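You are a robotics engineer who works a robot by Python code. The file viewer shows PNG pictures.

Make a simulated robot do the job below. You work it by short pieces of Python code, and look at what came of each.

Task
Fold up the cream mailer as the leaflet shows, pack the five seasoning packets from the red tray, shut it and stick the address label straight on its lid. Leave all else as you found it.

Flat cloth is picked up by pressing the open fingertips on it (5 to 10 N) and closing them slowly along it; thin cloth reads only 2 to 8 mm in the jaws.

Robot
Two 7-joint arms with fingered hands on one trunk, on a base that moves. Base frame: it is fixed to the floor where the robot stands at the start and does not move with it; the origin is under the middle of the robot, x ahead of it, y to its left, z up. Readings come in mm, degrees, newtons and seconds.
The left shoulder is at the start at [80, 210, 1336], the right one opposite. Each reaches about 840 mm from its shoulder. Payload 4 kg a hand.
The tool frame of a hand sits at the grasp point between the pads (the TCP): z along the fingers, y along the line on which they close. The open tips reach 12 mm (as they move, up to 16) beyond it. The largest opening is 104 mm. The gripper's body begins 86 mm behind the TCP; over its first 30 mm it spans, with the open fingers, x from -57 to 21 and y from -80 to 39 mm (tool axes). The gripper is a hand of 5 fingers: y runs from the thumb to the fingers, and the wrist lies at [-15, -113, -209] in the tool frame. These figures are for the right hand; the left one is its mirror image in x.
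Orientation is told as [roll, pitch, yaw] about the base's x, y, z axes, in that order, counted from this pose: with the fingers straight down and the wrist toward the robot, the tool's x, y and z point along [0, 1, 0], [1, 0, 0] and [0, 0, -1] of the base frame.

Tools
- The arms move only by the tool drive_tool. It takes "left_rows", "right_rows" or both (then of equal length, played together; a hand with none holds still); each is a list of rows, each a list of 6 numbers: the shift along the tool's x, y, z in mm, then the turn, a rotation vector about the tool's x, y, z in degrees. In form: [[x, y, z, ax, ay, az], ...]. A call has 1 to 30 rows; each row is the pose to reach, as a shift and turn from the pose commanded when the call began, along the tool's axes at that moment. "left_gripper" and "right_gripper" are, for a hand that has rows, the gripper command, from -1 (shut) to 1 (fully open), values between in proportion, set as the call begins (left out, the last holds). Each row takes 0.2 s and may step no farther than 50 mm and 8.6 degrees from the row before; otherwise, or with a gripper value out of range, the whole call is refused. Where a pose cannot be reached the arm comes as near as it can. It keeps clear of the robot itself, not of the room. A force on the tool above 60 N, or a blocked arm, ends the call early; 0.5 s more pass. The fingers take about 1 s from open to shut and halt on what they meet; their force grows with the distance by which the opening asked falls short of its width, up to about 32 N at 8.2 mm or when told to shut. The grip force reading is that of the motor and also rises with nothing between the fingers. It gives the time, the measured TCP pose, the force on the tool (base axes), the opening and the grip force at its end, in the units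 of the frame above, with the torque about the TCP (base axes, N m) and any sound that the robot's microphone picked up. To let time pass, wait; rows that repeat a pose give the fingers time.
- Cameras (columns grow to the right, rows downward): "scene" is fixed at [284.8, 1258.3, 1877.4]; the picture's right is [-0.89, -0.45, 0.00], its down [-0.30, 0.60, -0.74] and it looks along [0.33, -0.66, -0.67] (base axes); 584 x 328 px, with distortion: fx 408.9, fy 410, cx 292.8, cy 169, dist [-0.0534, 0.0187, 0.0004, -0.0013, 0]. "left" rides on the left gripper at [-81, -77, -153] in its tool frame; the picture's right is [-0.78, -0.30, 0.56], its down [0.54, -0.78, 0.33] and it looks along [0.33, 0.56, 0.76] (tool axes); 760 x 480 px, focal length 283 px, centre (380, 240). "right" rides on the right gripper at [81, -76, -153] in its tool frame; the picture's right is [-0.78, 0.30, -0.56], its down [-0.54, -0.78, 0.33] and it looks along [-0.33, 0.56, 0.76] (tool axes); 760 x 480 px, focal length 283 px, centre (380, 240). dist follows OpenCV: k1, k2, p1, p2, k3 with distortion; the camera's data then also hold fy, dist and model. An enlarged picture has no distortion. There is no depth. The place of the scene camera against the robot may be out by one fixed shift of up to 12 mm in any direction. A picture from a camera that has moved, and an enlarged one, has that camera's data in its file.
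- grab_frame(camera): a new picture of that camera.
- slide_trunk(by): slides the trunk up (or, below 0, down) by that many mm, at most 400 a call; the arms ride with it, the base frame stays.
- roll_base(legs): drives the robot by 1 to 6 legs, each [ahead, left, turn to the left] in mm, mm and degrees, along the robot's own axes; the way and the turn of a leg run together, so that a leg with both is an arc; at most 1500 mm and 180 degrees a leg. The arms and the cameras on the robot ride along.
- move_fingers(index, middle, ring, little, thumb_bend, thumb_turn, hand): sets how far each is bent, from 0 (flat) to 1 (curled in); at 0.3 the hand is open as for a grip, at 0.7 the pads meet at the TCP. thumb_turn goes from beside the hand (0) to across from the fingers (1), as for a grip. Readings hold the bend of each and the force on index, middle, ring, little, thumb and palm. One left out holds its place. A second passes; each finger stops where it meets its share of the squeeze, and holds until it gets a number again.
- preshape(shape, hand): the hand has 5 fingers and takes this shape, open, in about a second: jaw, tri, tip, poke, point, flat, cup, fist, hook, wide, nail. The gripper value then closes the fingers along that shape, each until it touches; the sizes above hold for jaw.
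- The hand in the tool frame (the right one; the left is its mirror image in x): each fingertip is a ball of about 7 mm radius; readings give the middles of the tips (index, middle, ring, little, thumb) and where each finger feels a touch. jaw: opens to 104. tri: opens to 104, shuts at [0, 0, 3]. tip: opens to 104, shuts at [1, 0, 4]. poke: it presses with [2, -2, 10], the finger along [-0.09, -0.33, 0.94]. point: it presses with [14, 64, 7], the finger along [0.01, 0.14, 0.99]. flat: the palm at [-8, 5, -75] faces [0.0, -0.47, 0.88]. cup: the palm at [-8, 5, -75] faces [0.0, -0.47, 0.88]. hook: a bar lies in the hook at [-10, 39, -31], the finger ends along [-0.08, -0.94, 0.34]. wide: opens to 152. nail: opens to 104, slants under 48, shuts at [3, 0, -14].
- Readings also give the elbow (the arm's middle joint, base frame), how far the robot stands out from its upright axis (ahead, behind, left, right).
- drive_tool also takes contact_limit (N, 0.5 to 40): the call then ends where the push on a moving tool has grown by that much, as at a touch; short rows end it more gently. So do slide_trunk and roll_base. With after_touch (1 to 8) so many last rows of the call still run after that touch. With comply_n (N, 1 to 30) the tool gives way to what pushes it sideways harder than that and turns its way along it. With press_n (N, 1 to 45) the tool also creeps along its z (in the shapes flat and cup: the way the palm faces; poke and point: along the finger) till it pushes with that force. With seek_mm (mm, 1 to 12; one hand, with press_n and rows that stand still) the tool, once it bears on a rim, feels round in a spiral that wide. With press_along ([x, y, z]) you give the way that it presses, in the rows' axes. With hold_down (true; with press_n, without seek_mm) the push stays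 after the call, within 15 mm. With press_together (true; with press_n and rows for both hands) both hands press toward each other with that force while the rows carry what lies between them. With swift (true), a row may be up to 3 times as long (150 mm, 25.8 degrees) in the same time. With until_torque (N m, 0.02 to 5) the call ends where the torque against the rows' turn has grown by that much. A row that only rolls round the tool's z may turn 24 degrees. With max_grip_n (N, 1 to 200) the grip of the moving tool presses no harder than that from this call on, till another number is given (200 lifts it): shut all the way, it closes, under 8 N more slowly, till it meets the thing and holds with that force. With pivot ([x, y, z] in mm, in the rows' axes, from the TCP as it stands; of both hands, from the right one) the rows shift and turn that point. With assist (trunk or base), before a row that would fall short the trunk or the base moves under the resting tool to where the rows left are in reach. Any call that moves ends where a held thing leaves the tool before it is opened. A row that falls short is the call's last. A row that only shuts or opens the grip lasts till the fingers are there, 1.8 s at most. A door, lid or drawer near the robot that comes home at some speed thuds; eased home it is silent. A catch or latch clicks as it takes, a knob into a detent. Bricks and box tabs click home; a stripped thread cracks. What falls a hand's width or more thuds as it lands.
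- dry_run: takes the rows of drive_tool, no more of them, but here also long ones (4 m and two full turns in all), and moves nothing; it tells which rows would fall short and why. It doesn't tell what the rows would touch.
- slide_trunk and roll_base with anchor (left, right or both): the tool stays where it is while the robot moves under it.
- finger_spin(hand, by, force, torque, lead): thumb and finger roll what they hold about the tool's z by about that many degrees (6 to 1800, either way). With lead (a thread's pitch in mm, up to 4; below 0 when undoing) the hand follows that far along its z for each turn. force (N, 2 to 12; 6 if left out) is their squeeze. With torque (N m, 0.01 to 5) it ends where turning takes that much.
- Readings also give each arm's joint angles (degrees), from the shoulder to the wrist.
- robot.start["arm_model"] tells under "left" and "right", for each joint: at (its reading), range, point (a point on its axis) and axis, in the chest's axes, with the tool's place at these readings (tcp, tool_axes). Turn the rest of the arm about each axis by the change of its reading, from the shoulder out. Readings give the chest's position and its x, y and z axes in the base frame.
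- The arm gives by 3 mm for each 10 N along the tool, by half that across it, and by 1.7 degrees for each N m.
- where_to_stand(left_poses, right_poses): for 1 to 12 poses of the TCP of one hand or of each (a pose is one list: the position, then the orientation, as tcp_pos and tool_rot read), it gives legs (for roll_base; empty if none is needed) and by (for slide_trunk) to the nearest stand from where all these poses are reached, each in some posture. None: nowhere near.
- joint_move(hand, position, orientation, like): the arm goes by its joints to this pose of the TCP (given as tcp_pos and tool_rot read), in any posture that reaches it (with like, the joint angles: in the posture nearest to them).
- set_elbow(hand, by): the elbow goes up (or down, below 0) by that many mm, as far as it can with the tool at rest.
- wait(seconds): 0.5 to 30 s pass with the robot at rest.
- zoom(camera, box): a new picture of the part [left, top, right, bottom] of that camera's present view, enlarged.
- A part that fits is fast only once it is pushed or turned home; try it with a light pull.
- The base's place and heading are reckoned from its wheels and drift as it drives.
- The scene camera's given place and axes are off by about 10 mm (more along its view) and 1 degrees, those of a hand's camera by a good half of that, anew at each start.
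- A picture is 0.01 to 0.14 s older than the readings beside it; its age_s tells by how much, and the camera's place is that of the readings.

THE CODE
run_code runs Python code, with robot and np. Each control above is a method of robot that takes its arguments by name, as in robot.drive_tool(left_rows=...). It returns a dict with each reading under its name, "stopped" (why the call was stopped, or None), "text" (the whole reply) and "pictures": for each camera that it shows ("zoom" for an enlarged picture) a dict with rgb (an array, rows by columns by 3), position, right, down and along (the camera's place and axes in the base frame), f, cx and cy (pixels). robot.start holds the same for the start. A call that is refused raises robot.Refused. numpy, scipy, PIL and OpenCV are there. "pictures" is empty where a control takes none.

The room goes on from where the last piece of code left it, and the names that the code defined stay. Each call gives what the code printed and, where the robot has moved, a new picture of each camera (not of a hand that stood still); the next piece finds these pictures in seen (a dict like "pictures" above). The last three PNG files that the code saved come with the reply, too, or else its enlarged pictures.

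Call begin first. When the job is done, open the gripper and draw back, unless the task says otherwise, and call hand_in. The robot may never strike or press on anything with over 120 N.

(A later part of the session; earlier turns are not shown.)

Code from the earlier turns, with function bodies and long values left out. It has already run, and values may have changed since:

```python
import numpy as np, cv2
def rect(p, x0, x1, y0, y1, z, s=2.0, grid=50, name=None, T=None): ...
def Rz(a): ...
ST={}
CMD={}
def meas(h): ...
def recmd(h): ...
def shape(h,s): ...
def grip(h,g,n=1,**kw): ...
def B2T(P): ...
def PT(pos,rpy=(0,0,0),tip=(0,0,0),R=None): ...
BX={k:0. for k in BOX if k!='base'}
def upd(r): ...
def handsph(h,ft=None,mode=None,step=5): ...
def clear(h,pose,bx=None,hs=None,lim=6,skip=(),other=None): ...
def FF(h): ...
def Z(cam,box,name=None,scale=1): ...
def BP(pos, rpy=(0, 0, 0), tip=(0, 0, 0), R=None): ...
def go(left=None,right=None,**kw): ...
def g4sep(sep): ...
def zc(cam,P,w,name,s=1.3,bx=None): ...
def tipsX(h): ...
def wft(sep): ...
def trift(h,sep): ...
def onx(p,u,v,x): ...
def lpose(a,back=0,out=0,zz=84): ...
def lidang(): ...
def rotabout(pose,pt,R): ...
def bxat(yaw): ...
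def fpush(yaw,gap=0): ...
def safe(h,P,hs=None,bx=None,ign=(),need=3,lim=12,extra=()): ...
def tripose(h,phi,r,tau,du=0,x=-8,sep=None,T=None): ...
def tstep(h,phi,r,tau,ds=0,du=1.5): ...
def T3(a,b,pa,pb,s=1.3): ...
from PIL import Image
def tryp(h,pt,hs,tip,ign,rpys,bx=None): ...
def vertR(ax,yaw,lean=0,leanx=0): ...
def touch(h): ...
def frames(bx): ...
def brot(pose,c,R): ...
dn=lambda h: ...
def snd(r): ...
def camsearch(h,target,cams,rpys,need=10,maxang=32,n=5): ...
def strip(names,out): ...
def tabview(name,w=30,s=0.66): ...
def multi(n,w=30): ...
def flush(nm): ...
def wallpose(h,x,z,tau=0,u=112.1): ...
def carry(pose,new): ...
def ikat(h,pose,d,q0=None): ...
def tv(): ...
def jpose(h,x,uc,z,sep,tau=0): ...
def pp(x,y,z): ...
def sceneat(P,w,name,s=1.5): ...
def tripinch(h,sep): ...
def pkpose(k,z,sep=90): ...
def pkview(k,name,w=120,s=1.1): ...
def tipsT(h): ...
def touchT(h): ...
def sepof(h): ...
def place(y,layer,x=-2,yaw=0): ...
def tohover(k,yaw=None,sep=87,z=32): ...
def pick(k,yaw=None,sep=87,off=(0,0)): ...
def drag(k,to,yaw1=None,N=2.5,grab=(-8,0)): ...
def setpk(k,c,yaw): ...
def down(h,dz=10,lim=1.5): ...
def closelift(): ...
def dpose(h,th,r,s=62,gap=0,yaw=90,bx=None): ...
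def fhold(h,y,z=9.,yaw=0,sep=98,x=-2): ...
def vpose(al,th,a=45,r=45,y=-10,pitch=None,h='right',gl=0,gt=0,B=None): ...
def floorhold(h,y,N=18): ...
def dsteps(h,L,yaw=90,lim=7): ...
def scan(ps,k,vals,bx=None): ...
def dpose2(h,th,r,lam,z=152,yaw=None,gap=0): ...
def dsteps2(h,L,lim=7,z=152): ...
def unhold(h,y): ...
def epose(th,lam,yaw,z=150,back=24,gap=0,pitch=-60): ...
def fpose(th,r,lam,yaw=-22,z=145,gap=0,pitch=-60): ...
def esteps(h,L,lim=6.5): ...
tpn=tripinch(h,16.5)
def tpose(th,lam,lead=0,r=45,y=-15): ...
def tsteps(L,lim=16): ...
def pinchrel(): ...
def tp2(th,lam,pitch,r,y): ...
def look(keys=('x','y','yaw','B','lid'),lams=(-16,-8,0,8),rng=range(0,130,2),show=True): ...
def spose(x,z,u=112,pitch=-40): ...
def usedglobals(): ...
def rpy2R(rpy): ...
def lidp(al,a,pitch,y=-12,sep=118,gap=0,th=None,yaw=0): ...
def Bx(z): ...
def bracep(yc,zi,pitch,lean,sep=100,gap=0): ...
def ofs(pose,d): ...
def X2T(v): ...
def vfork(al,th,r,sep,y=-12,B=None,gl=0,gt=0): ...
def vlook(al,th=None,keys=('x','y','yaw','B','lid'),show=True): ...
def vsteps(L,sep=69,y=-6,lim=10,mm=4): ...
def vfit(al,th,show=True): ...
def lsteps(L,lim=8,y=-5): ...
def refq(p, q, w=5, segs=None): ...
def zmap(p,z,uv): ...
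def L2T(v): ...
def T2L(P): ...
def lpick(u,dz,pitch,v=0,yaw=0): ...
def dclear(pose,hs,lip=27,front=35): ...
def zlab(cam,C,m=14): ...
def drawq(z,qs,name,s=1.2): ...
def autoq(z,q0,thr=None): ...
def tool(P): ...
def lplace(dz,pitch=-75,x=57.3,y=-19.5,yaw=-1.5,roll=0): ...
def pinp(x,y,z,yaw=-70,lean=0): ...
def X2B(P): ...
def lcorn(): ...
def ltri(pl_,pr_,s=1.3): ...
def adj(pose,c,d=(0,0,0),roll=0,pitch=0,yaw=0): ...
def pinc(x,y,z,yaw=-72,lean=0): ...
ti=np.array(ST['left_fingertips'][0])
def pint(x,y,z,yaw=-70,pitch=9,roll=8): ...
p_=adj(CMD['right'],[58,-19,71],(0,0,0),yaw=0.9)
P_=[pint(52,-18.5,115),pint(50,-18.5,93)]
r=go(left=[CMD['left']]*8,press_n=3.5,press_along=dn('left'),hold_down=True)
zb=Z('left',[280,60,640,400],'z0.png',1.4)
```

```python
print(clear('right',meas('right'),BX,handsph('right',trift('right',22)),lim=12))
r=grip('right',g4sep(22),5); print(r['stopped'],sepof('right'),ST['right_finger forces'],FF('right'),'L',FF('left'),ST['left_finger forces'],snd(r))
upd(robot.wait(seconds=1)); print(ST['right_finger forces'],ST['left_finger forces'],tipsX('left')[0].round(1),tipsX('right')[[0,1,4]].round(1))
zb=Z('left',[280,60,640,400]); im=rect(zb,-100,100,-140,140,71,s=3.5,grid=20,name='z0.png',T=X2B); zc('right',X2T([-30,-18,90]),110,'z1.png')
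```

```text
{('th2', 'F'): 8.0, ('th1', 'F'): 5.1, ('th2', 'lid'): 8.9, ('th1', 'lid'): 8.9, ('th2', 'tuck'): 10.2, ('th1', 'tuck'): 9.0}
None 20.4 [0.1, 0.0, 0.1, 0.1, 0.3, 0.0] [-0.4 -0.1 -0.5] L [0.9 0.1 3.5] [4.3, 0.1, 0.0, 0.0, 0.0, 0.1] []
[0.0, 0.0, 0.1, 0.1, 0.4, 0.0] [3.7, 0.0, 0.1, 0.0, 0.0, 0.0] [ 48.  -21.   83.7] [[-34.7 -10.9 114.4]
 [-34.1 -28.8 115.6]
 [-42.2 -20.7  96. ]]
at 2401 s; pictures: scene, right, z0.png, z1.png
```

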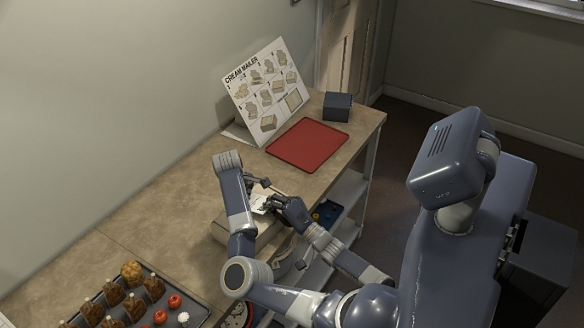

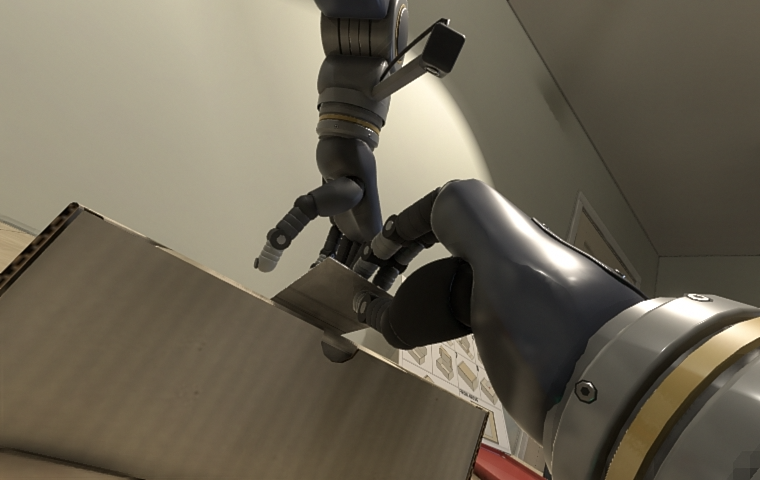

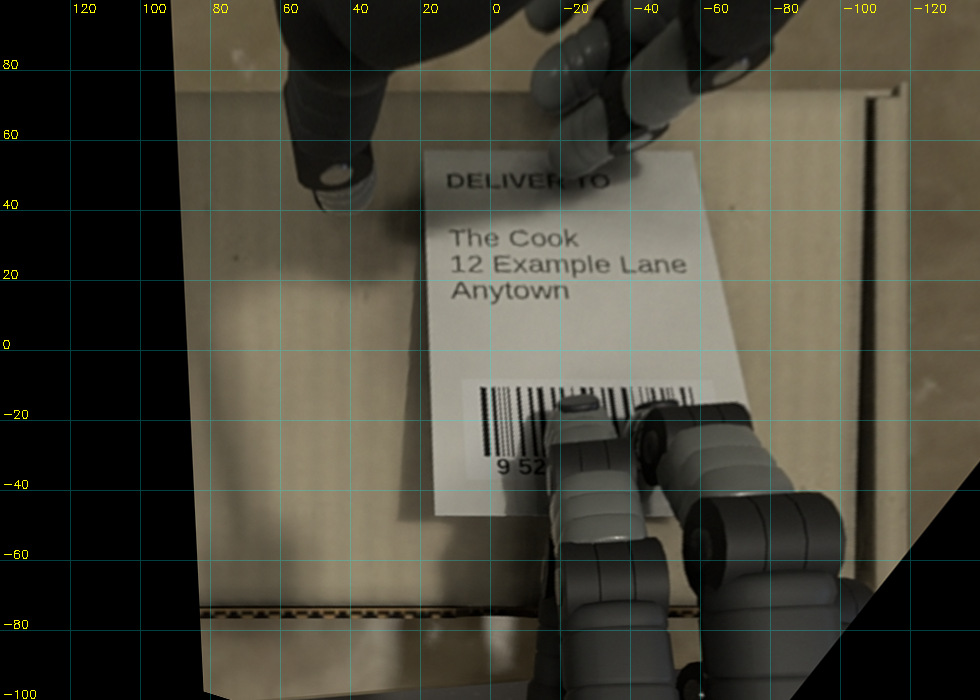

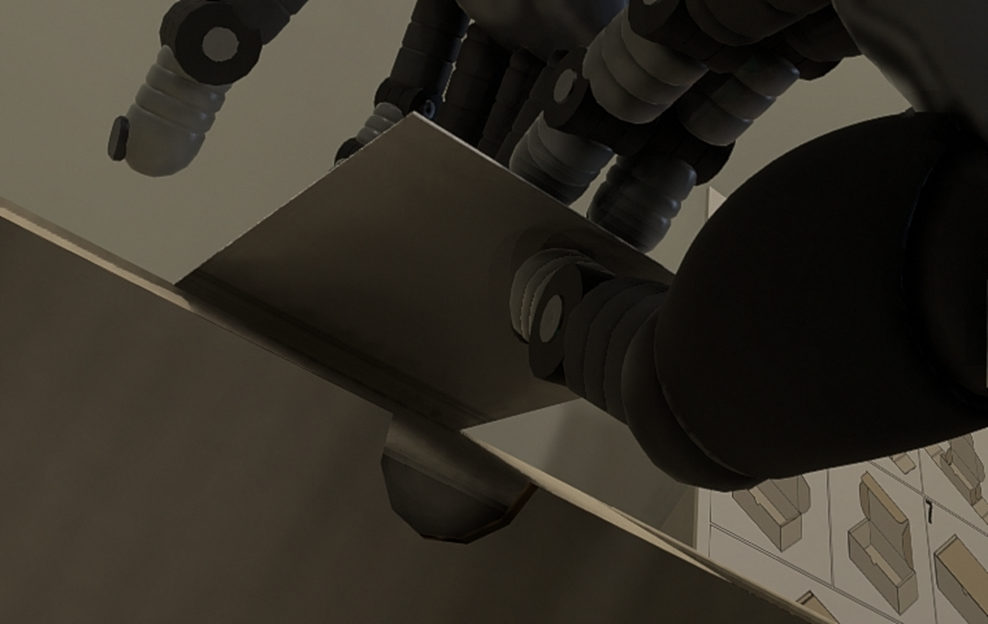

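```python
pA=CMD['right']
P_=[ofs(pA,(-9,0,-2)),ofs(pA,(-17,0,-5)),ofs(pA,(-26,0,-6))]
safe('right',P_,need=2,lim=12,extra=[ofs(pA,(-45,0,-3))])
for p_ in P_:
    r=go(right=p_,mm=1.2,hold=2); print(r['stopped'],ST['right_finger forces'],FF('right'),'L',FF('left'),ST['left_finger forces'],tipsX('right')[4].round(1),tipsX('left')[0].round(1),snd(r),ST['right_joint angles'])
    if r['stopped']: break
upd(robot.wait(seconds=1.5)); print(FF('left'),ST['left_finger forces'],touch('left'))
zb=Z('left',[280,60,640,400]); im=rect(zb,-100,100,-140,140,71,s=3.5,grid=20,name='z0.png',T=X2B)
```

```text
safe right min 2.9 {('th2', 'F'): (2.9, 1), ('th1', 'F'): (2.9, 1), ('th2', 'lid'): (7.2, 0), ('th1', 'lid'): (7.2, 0), ('th2', 'tuck'): (7.2, 0)} 
None [0.0, 0.0, 0.1, 0.0, 0.4, 0.0] [-0.  -0.4 -0.2] L [ 0.8 -0.1  3.7] [4.0, 0.1, 0.1, 0.0, 0.0, 0.1] [-51.4 -20.3  95.9] [ 48.5 -21.9  83.9] [] [80.6, -51.5, -55.5, 99.9, 114.7, -44.7, -158.1]
None [0.1, 0.0, 0.1, 0.1, 0.5, 0.1] [ 0.1 -0.3 -0.4] L [ 1.  -0.3  3.6] [4.8, 0.0, 0.0, 0.0, 0.0, 0.0] [-59.4 -18.9  91.3] [ 48.  -21.9  83.8] [] [79.2, -52.1, -53.4, 100.5, 115.3, -46.0, -158.4]
None [0.1, 0.0, 0.0, 0.0, 0.0, 0.1] [-0.   0.2 -0.3] L [-0.5 -0.2  2.3] [3.3, 0.0, 0.1, 0.1, 0.0, 0.0] [-68.1 -20.   89.6] [ 48.3 -19.9  79.7] [] [77.5, -52.9, -51.5, 101.3, 115.9, -47.1, -158.7]
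[-0.4  0.3  3.7] [4.1, 0.0, 0.0, 0.0, 0.0, 0.0] [[45.8, -20.2, 72.4], None, None, None, None]
at 2410 s; pictures: scene, right, left, z0.png
```

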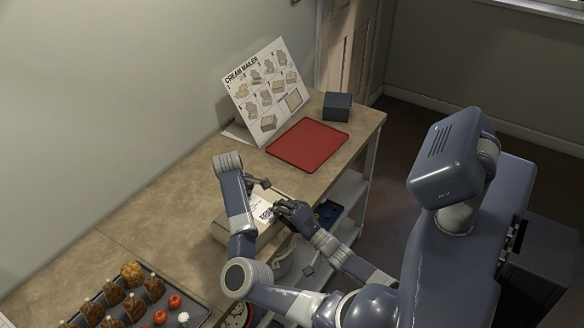

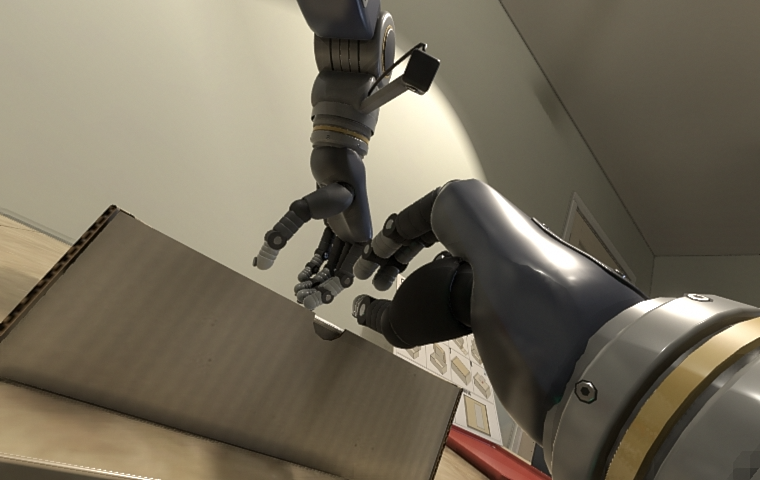

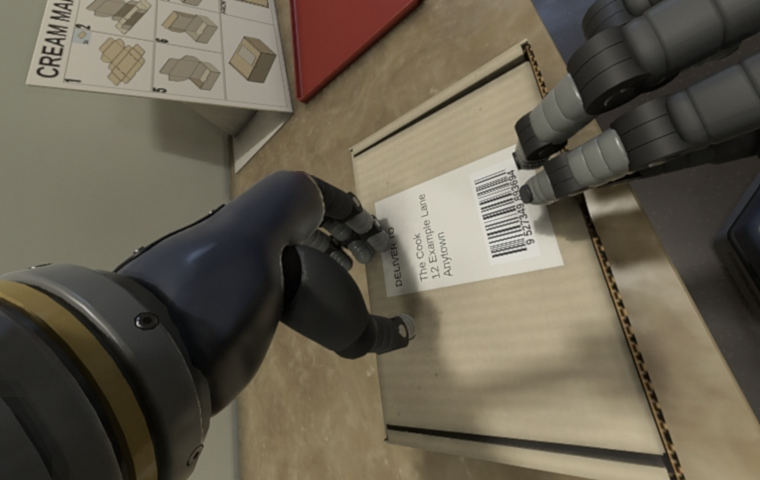

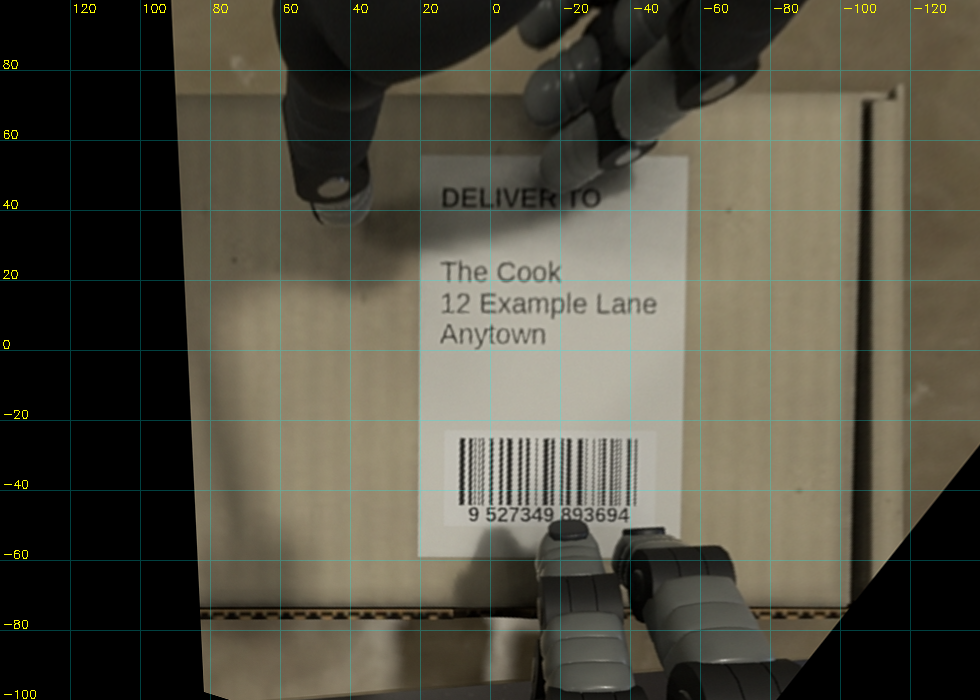

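```python
r=go(left=[CMD['left']]*10,press_n=8,press_along=dn('left'),hold_down=True); print(r['stopped'],FF('left'),ST['left_finger forces'],touch('left'),snd(r))
pA=CMD['right']
P_=[ofs(pA,(-12,-10,12)),ofs(pA,(-10,-90,45)),BP([-70,-190,170],(0,-55,10),tip=tpn),BP([-50,-210,200],(0,-20,15),tip=tpn)]
safe('right',P_,need=3,lim=12)
r=go(right=P_,mm=14,deg=4,hold=1,); print(r['stopped'],FF('right'),ST['right_joint angles'],FF('left'))
zb=Z('left',[280,20,700,480]); im=rect(zb,-100,100,-140,140,71,s=3.5,grid=20,name='z0.png',T=X2B)
```

```text
None [-0.2  0.8  7.4] [9.5, 0.1, 0.0, 0.0, 0.1, 0.0] [[45.0, -21.0, 71.6], None, None, None, None] []
safe right min 12 {} 
None [-0.1 -0.1  0.7] [59.6, 50.3, -39.1, 115.9, 50.3, -87.5, 5.0] [-1.2  3.2  8.5]
at 2418 s; pictures: scene, right, z0.png
```

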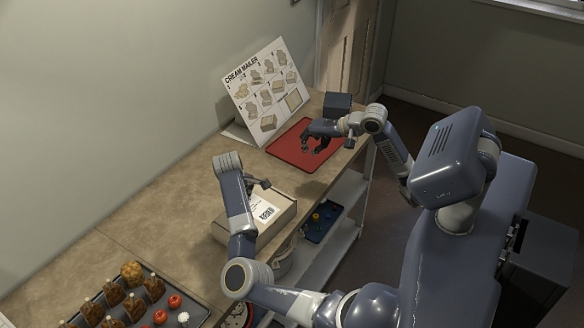

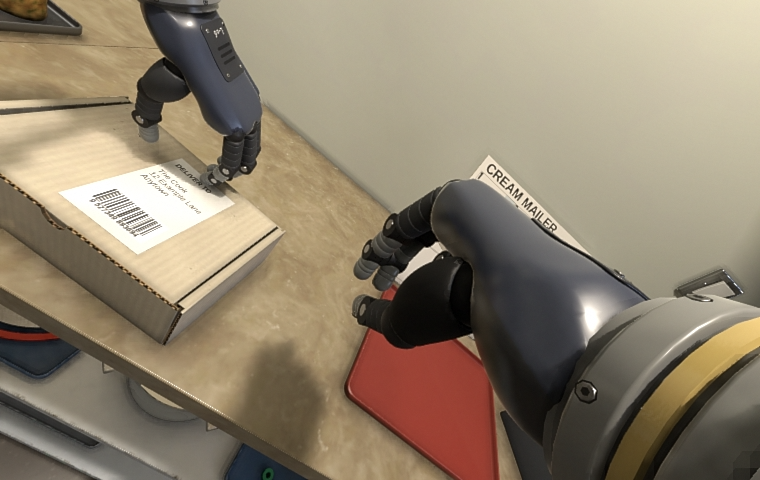

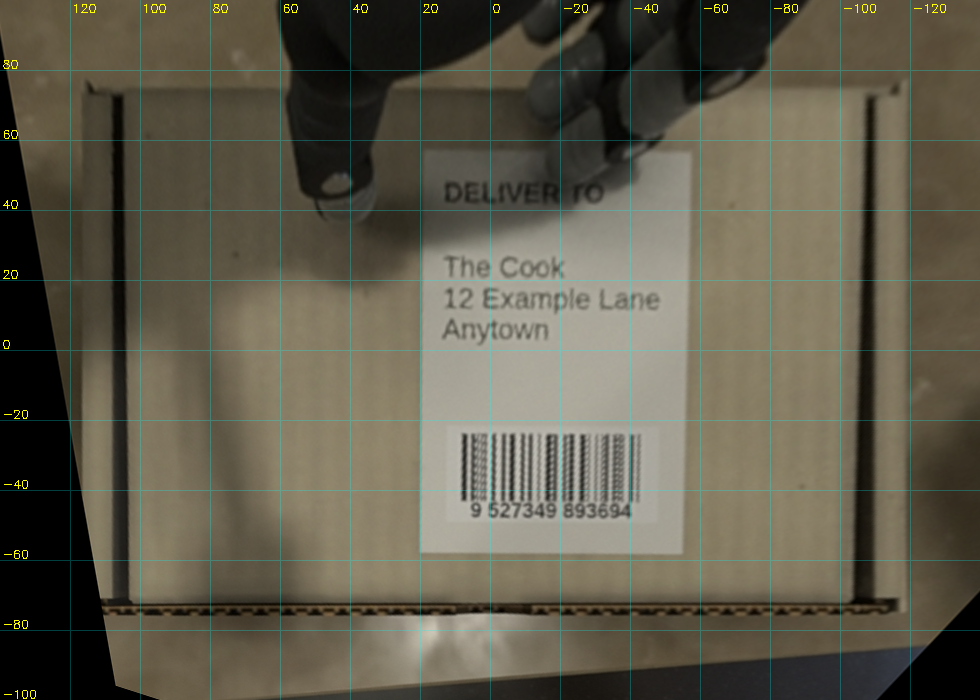

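```python
def presslab(x,y,F=8,n=9):
    zs=79.8-(46-x)*0.027
    r=go(left=[pint(x,y,zs+11),pint(x,y,zs+2.5)],mm=8,hold=1)
    r=go(left=[CMD['left']]*n,press_n=F,press_along=dn('left'))
    print(x,y,r['stopped'],FF('left'),ST['left_finger forces'][:3],touch('left')[0],snd(r))
    recmd('left'); go(left=ofs(CMD['left'],(0,0,14)),mm=7); return r['stopped'] is None
recmd('left'); go(left=ofs(CMD['left'],(0,0,14)),mm=7)
for x,y in [(25,-19),(2,-18),(-22,-19),(-46,-19),(-46,12),(-22,12),(2,12),(27,12),(52,12),(52,-48),(27,-48),(2,-48),(-22,-48),(-46,-48)]:
    if not presslab(x,y,F=11 if (x,y)==(2,-18) else 8): break
r=go(left=pint(60,20,135),mm=12,hold=3)
zb=Z('left',[300,40,700,440]); im=rect(zb,-100,100,-140,140,71,s=3.5,grid=20,name='z0.png',T=X2B); zc('right',X2T([0,-19,71]),90,'z1.png')
```

```text
25 -19 None [ 0.9 -0.4  6.8] [8.9, 0.0, 0.0] [23.2, -20.0, 71.2] []
2 -18 None [ 0.3 -0.1 10.1] [10.7, 0.0, 0.0] [-2.3, -18.9, 70.5] []
-22 -19 None [-0.1 -0.9  7.2] [9.2, 0.1, 0.0] [-23.7, -20.0, 69.7] []
-46 -19 None [0.7 0.4 7.4] [7.9, 0.0, 0.0] [-49.8, -19.5, 68.5] []
-46 12 None [-0.3 -0.5  6.9] [9.2, 0.1, 0.1] [-48.5, 10.4, 69.8] []
-22 12 None [-1.1 -0.5  7.2] [8.2, 0.0, 0.0] [-26.6, 11.8, 68.7] []
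2 12 None [ 0.7 -0.2  7. ] [8.6, 0.1, 0.0] [0.8, 10.5, 69.1] []
27 12 None [ 0.7 -0.3  6.9] [9.2, 0.0, 0.1] [22.7, 12.1, 70.8] []
52 12 None [-0.   0.1  7.3] [8.4, 0.1, 0.0] [49.2, 9.7, 72.7] []
52 -48 None [0.1 0.5 7. ] [8.3, 0.0, 0.0] [49.1, -47.6, 72.4] []
27 -48 None [ 0.2 -0.8  7. ] [8.8, 0.0, 0.0] [23.4, -49.4, 70.2] []
2 -48 None [-0.1 -0.4  6.6] [9.4, 0.1, 0.0] [-2.6, -49.9, 70.2] []
-22 -48 None [ 0.9 -0.5  6.8] [9.0, 0.0, 0.0] [-24.5, -48.2, 68.6] []
-46 -48 None [-0.2 -0.5  7.2] [6.5, 0.0, 0.1] [-49.3, -50.4, 67.8] []
at 2487 s; pictures: scene, left, z0.png, z1.png
```

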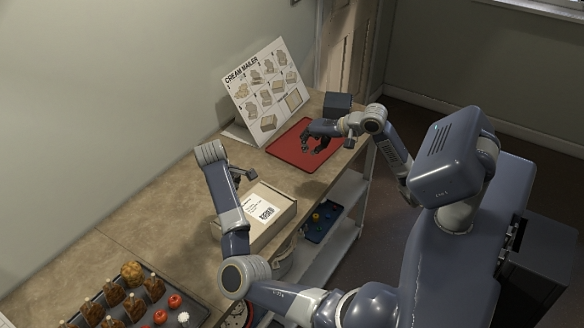

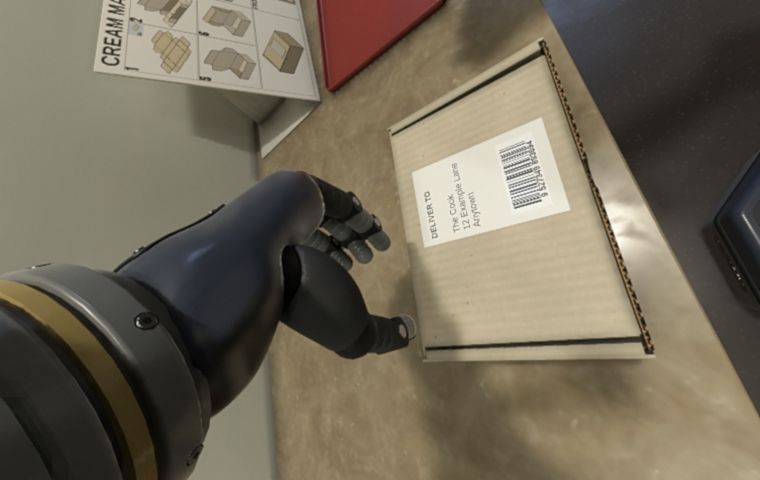

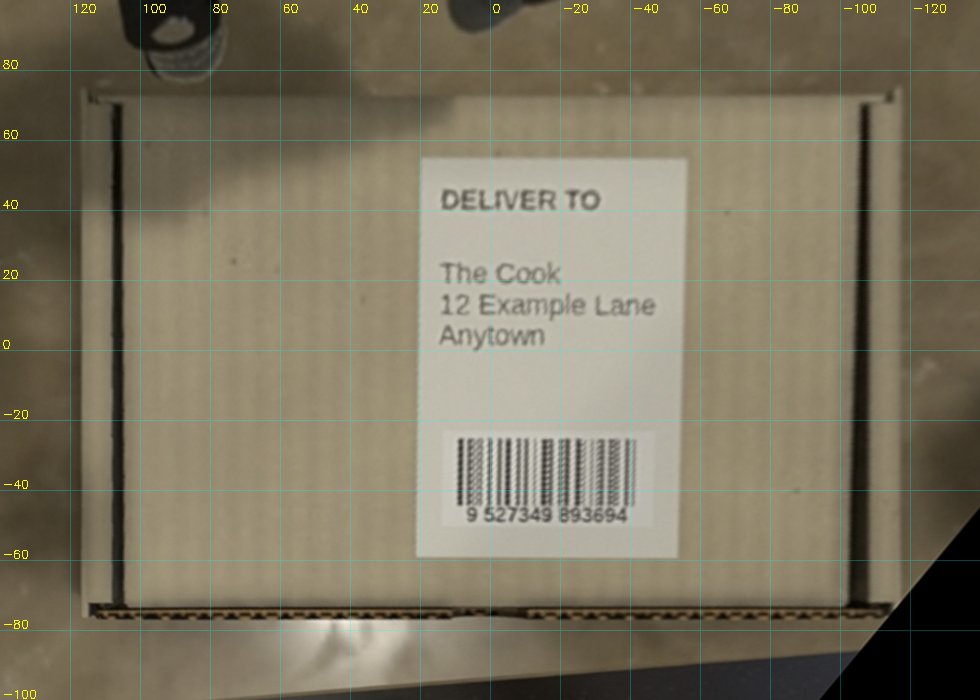

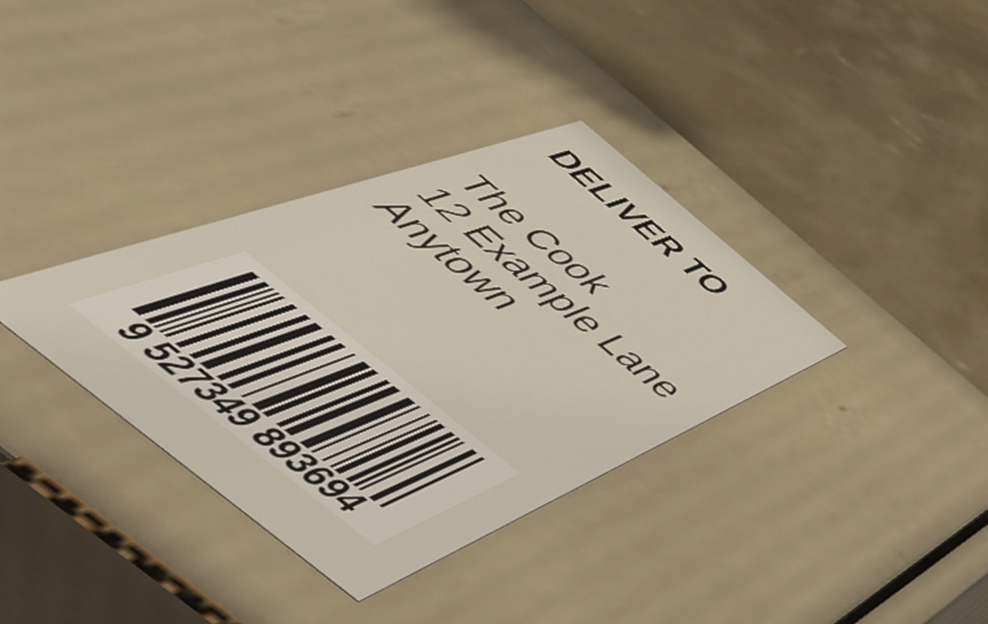

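```python
def labrel(name):
    z=Z('left',[300,20,700,440]); im=rect(z,-90,90,-130,130,70.5,s=4,grid=0,T=X2B); Image.fromarray(im).save(name)
    G=cv2.GaussianBlur(im.astype(np.float32).mean(2),(0,0),1.5)
    def ed(axis,pos,a,b,w=4):
        if axis=='y':
            prof=G[int((90-b)*4):int((90-a)*4)].mean(0); c=int((130-pos)*4); s=np.abs(np.gradient(prof))[c-4*w:c+4*w]; return 130-(c-4*w+s.argmax())/4
        prof=G[:,int((130-b)*4):int((130-a)*4)].mean(1); c=int((90-pos)*4); s=np.abs(np.gradient(prof))[c-4*w:c+4*w]; return 90-(c-4*w+s.argmax())/4
    def gap(pos,a,b):
        prof=G[int((90-b)*4):int((90-a)*4)].mean(0); c=int((130-pos)*4); return 130-(c-32+prof[c-32:c+32].argmin())/4
    for a,b in ((30,50),(-52,-32)):
        l,r_=ed('y',20,a,b,7),ed('y',-56,a,b,7); gl,gr=gap(106,a,b),gap(-105,a,b); print('x',(a+b)/2,'label',l,r_,'gaps',gl,gr,'centre offset',(l+r_)/2-(gl+gr)/2)
    print('far',ed('x',56,-40,0),'near',ed('x',-58,-40,0),'back edge',ed('x',73,-60,-20))
labrel('z0.png')
zs=79.8-(46+30)*0.027
r=go(left=[pint(-30,-17,zs+14),pint(-30,-17,zs+2.5)],mm=8,hold=1)
r=go(left=[CMD['left']]*7,press_n=3,press_along=dn('left')); print(FF('left'),touch('left')[0])
r=go(left=ofs(CMD['left'],(0,-5.5,0)),mm=0.7,hold=2,press_n=3,press_along=dn('left')); print(r['stopped'],FF('left'),touch('left')[0],snd(r))
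recmd('left'); go(left=ofs(CMD['left'],(0,0,14)),mm=7)
r=go(left=pint(60,20,135),mm=12,hold=3); labrel('z1.png')
```

```text
x 40.0 label 20.0 -56.25 gaps 106.75 -107.0 centre offset -18.0
x -42.0 label 21.0 -54.25 gaps 106.0 -104.75 centre offset -17.25
far 55.25 near -59.25 back edge 72.75
[-0.2 -0.6  2.3] [-31.6, -18.6, 69.0]
None [0.3 1.3 3.5] [-32.9, -23.0, 68.2] []
x 40.0 label 19.25 -56.75 gaps 106.0 -107.5 centre offset -18.0
x -42.0 label 20.25 -54.75 gaps 105.25 -105.5 centre offset -17.125
far 56.75 near -57.5 back edge 74.25
at 2498 s; pictures: scene, z0.png, z1.png
```

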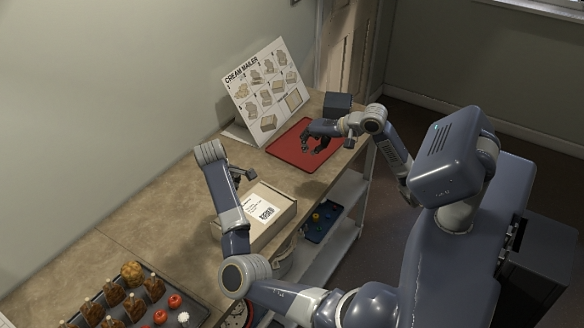

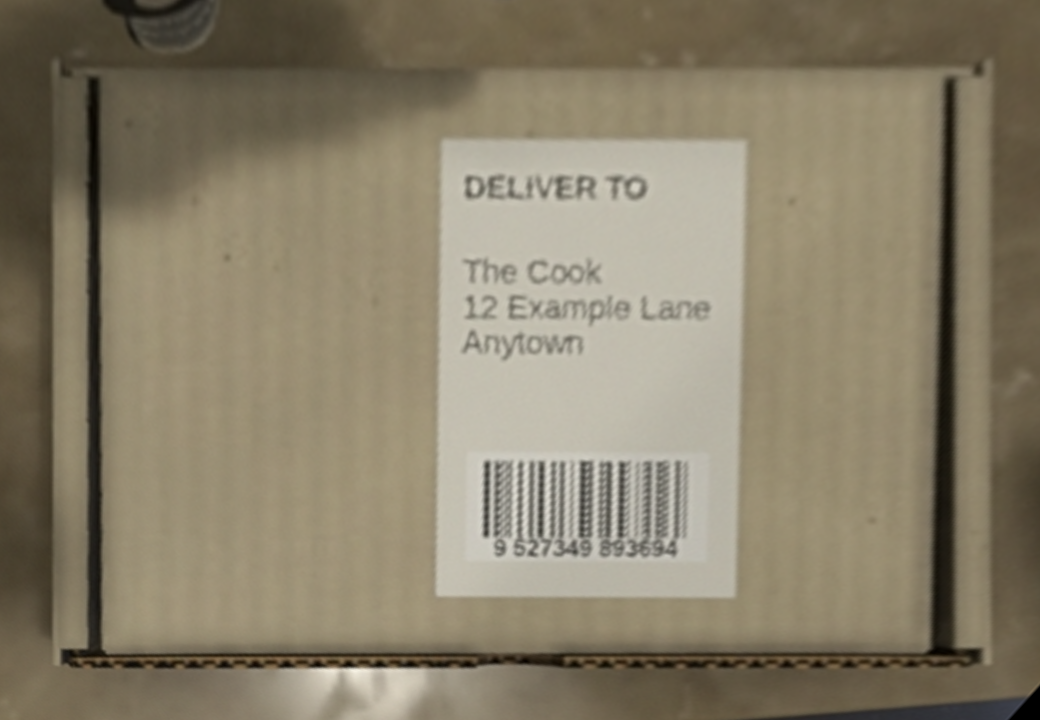

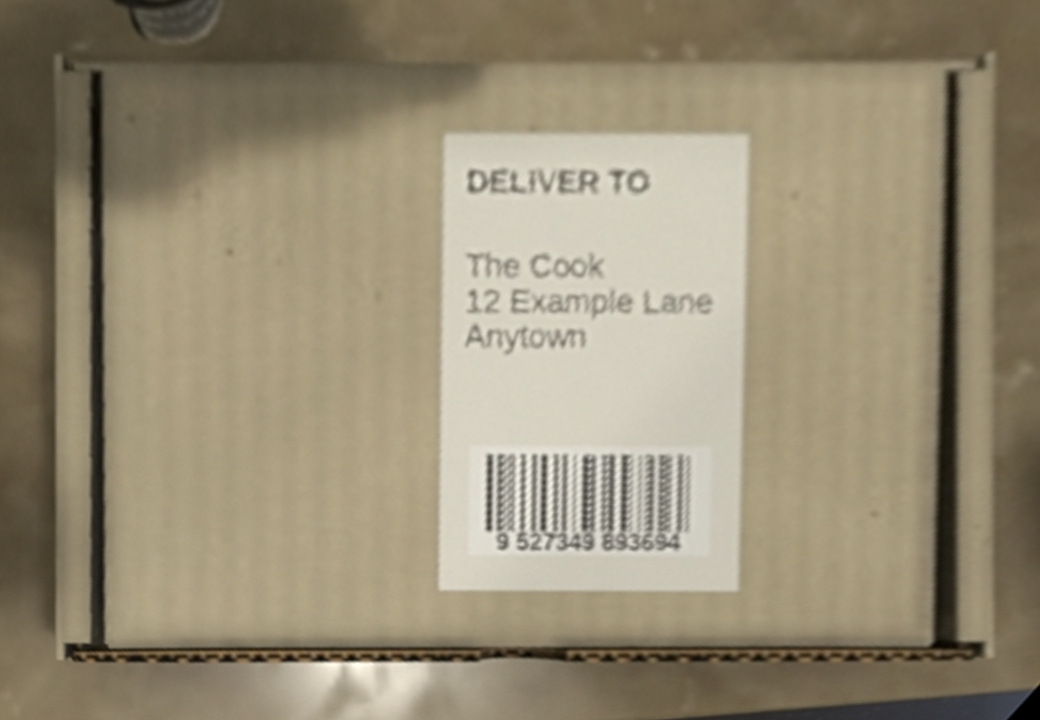

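```python
P_=[pint(40,80,190),PT([-120,230,230],R=Rz(-60)@rpy2R([0,-25,0]))]; safe('left',P_,need=15,lim=25)
r=go(left=P_,mm=20,deg=5,hold=1); print(r['stopped'])
grip('left',1,4); grip('right',1,4,max_grip_n=200); shape('right','jaw')
P_=[PT([-130,-240,250],(0,-20,10))]; safe('right',P_,need=15,lim=25)
r=go(right=P_,mm=20,deg=5,hold=1); print(r['stopped'])
r=upd(robot.wait(seconds=30)); print(snd(r))
zc('left',X2T([-20,40,45]),120,'z0.png'); zc('right',X2T([-20,-40,45]),130,'z1.png')
a=robot.start['pictures']['scene']['rgb']; b=robot.grab_frame(camera='scene')['pictures']['scene']['rgb']
Image.fromarray(np.vstack([a,b])).resize((1022,1148),Image.LANCZOS).save('z2.png')
```

```text
safe left min 25 {} 
None
safe right min 25 {} 
None
[]
at 2550 s; pictures: scene, right, left, z0.png, z1.png, z2.png
```

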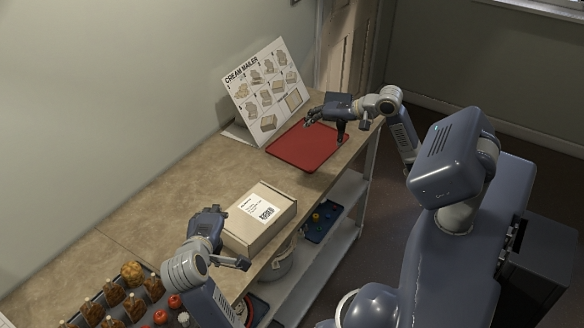

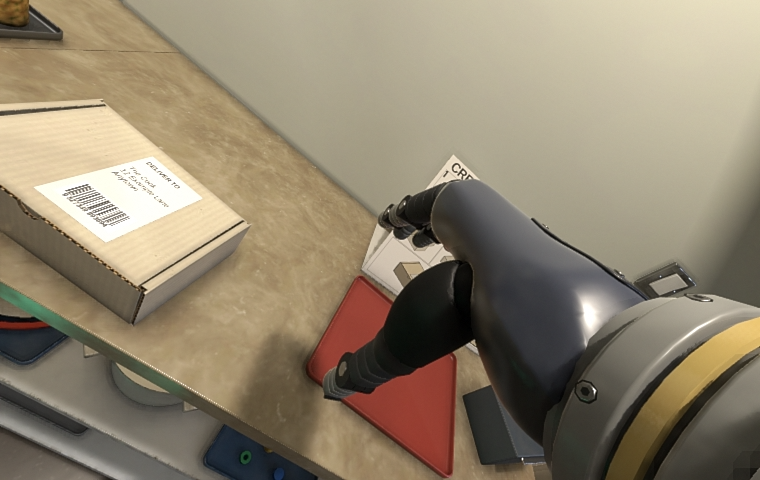

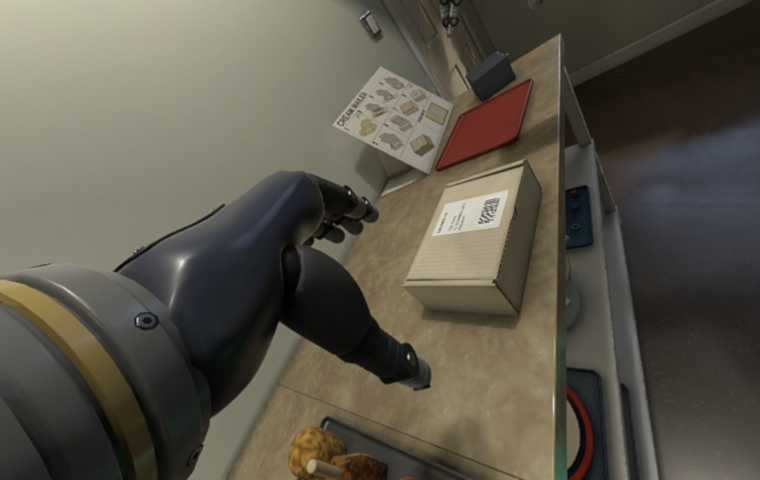

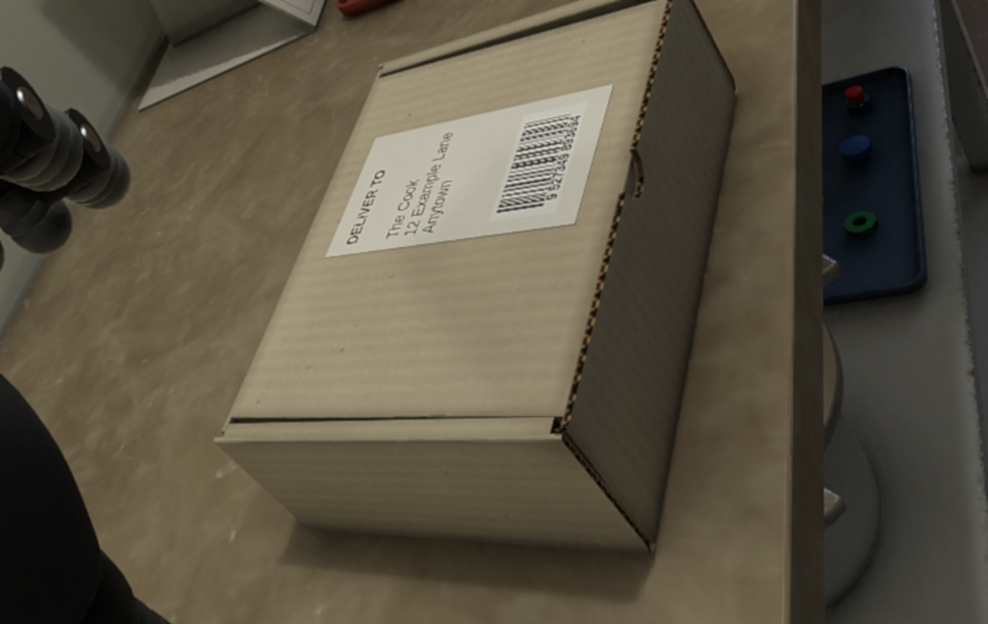

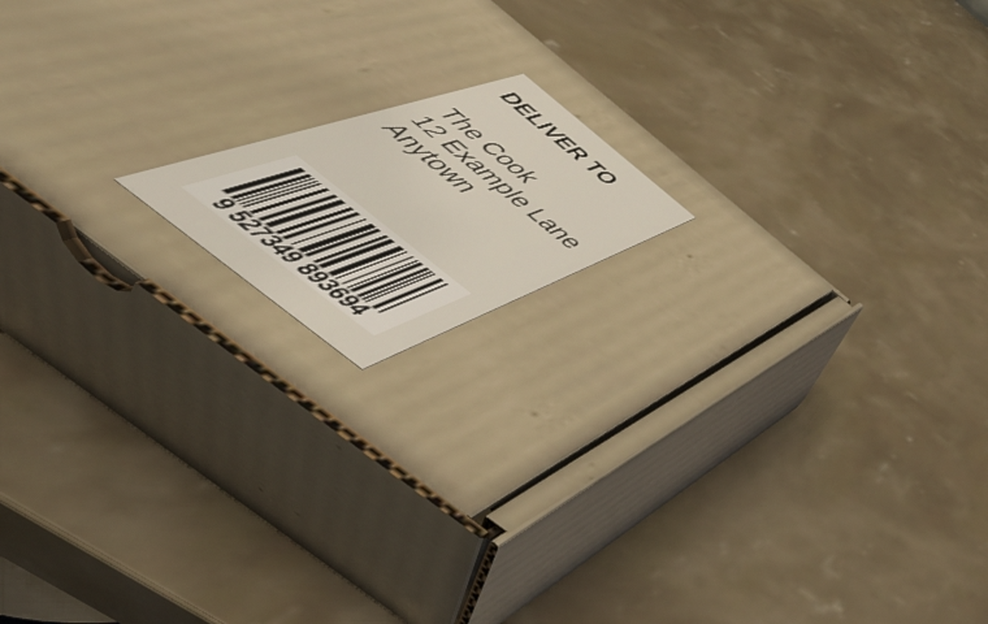

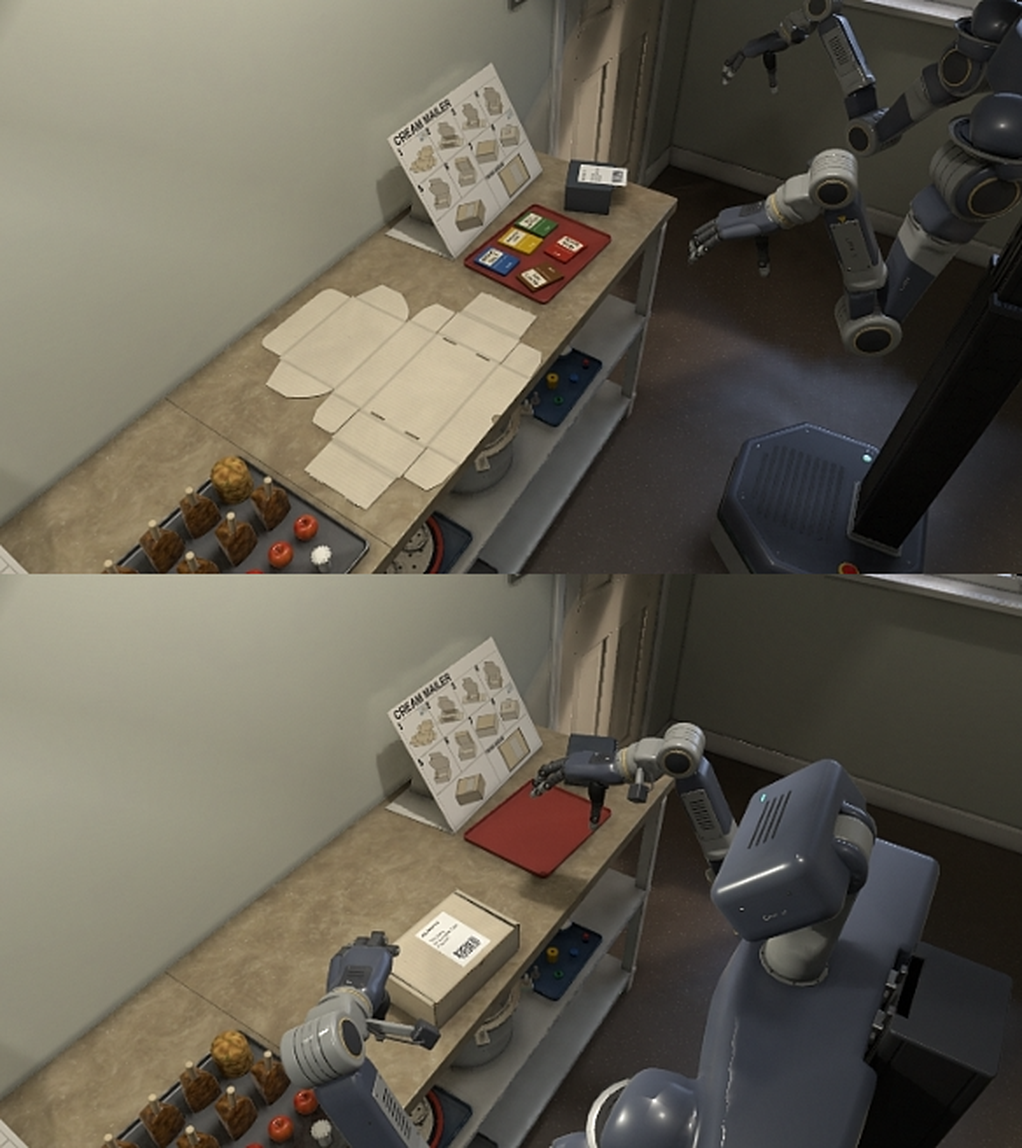

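```python
r=upd(robot.slide_trunk(by=100)); print(r['stopped'])
r=upd(robot.roll_base(legs=[[-120,0,0]])); print(r['stopped'],snd(r))
r=upd(robot.wait(seconds=10)); print(snd(r),ST['left_width'],ST['right_width'],B2T(meas('left')[0]).round(),B2T(meas('right')[0]).round())
sceneat([-40,-150,50],110,'z0.png',1.7)
```

```text
None
None []
[] 95.6 98.6 [-240.  231.  331.] [-251. -239.  349.]
at 2567 s; pictures: scene, right, left, z0.png
```

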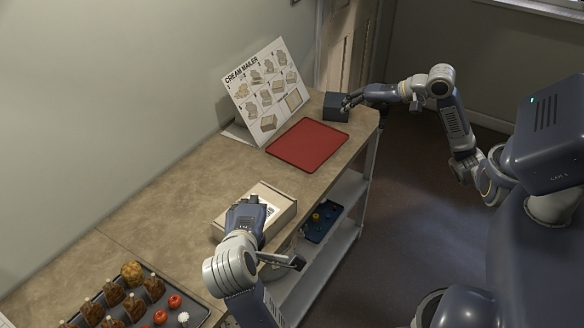

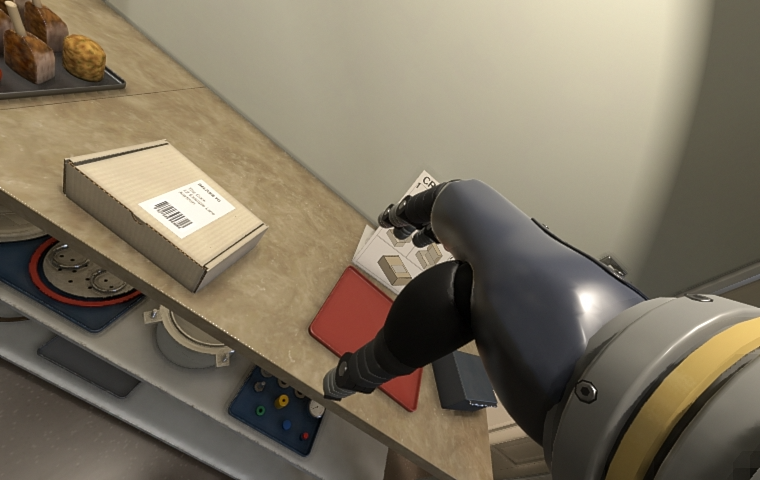

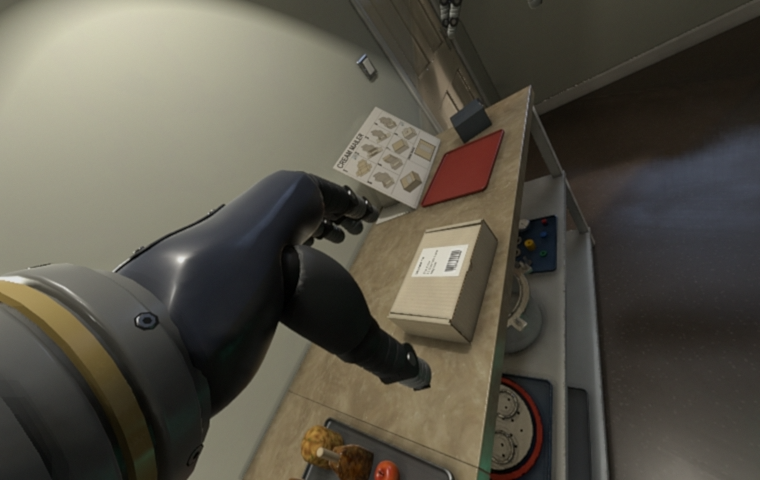

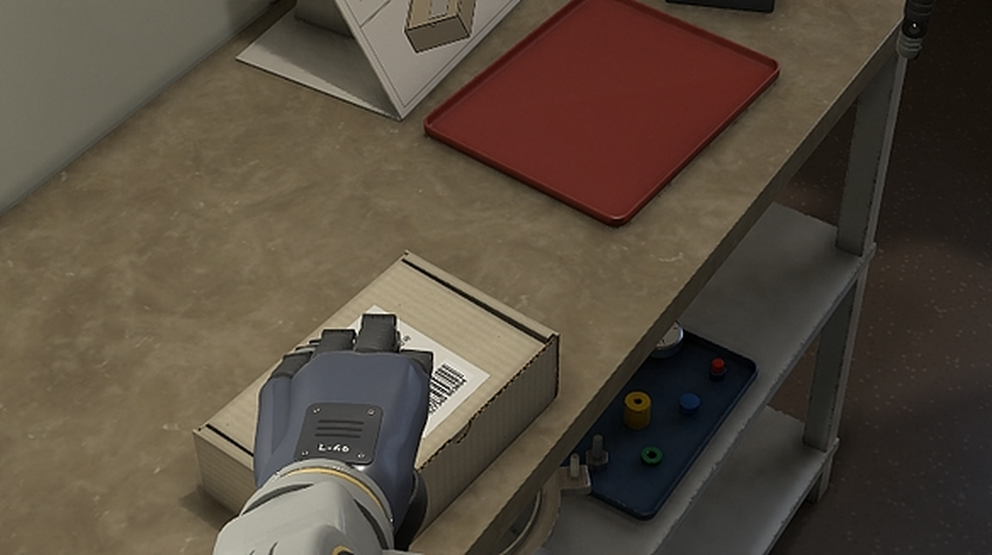

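Request:
hand_in()

```text
Handed in.
```

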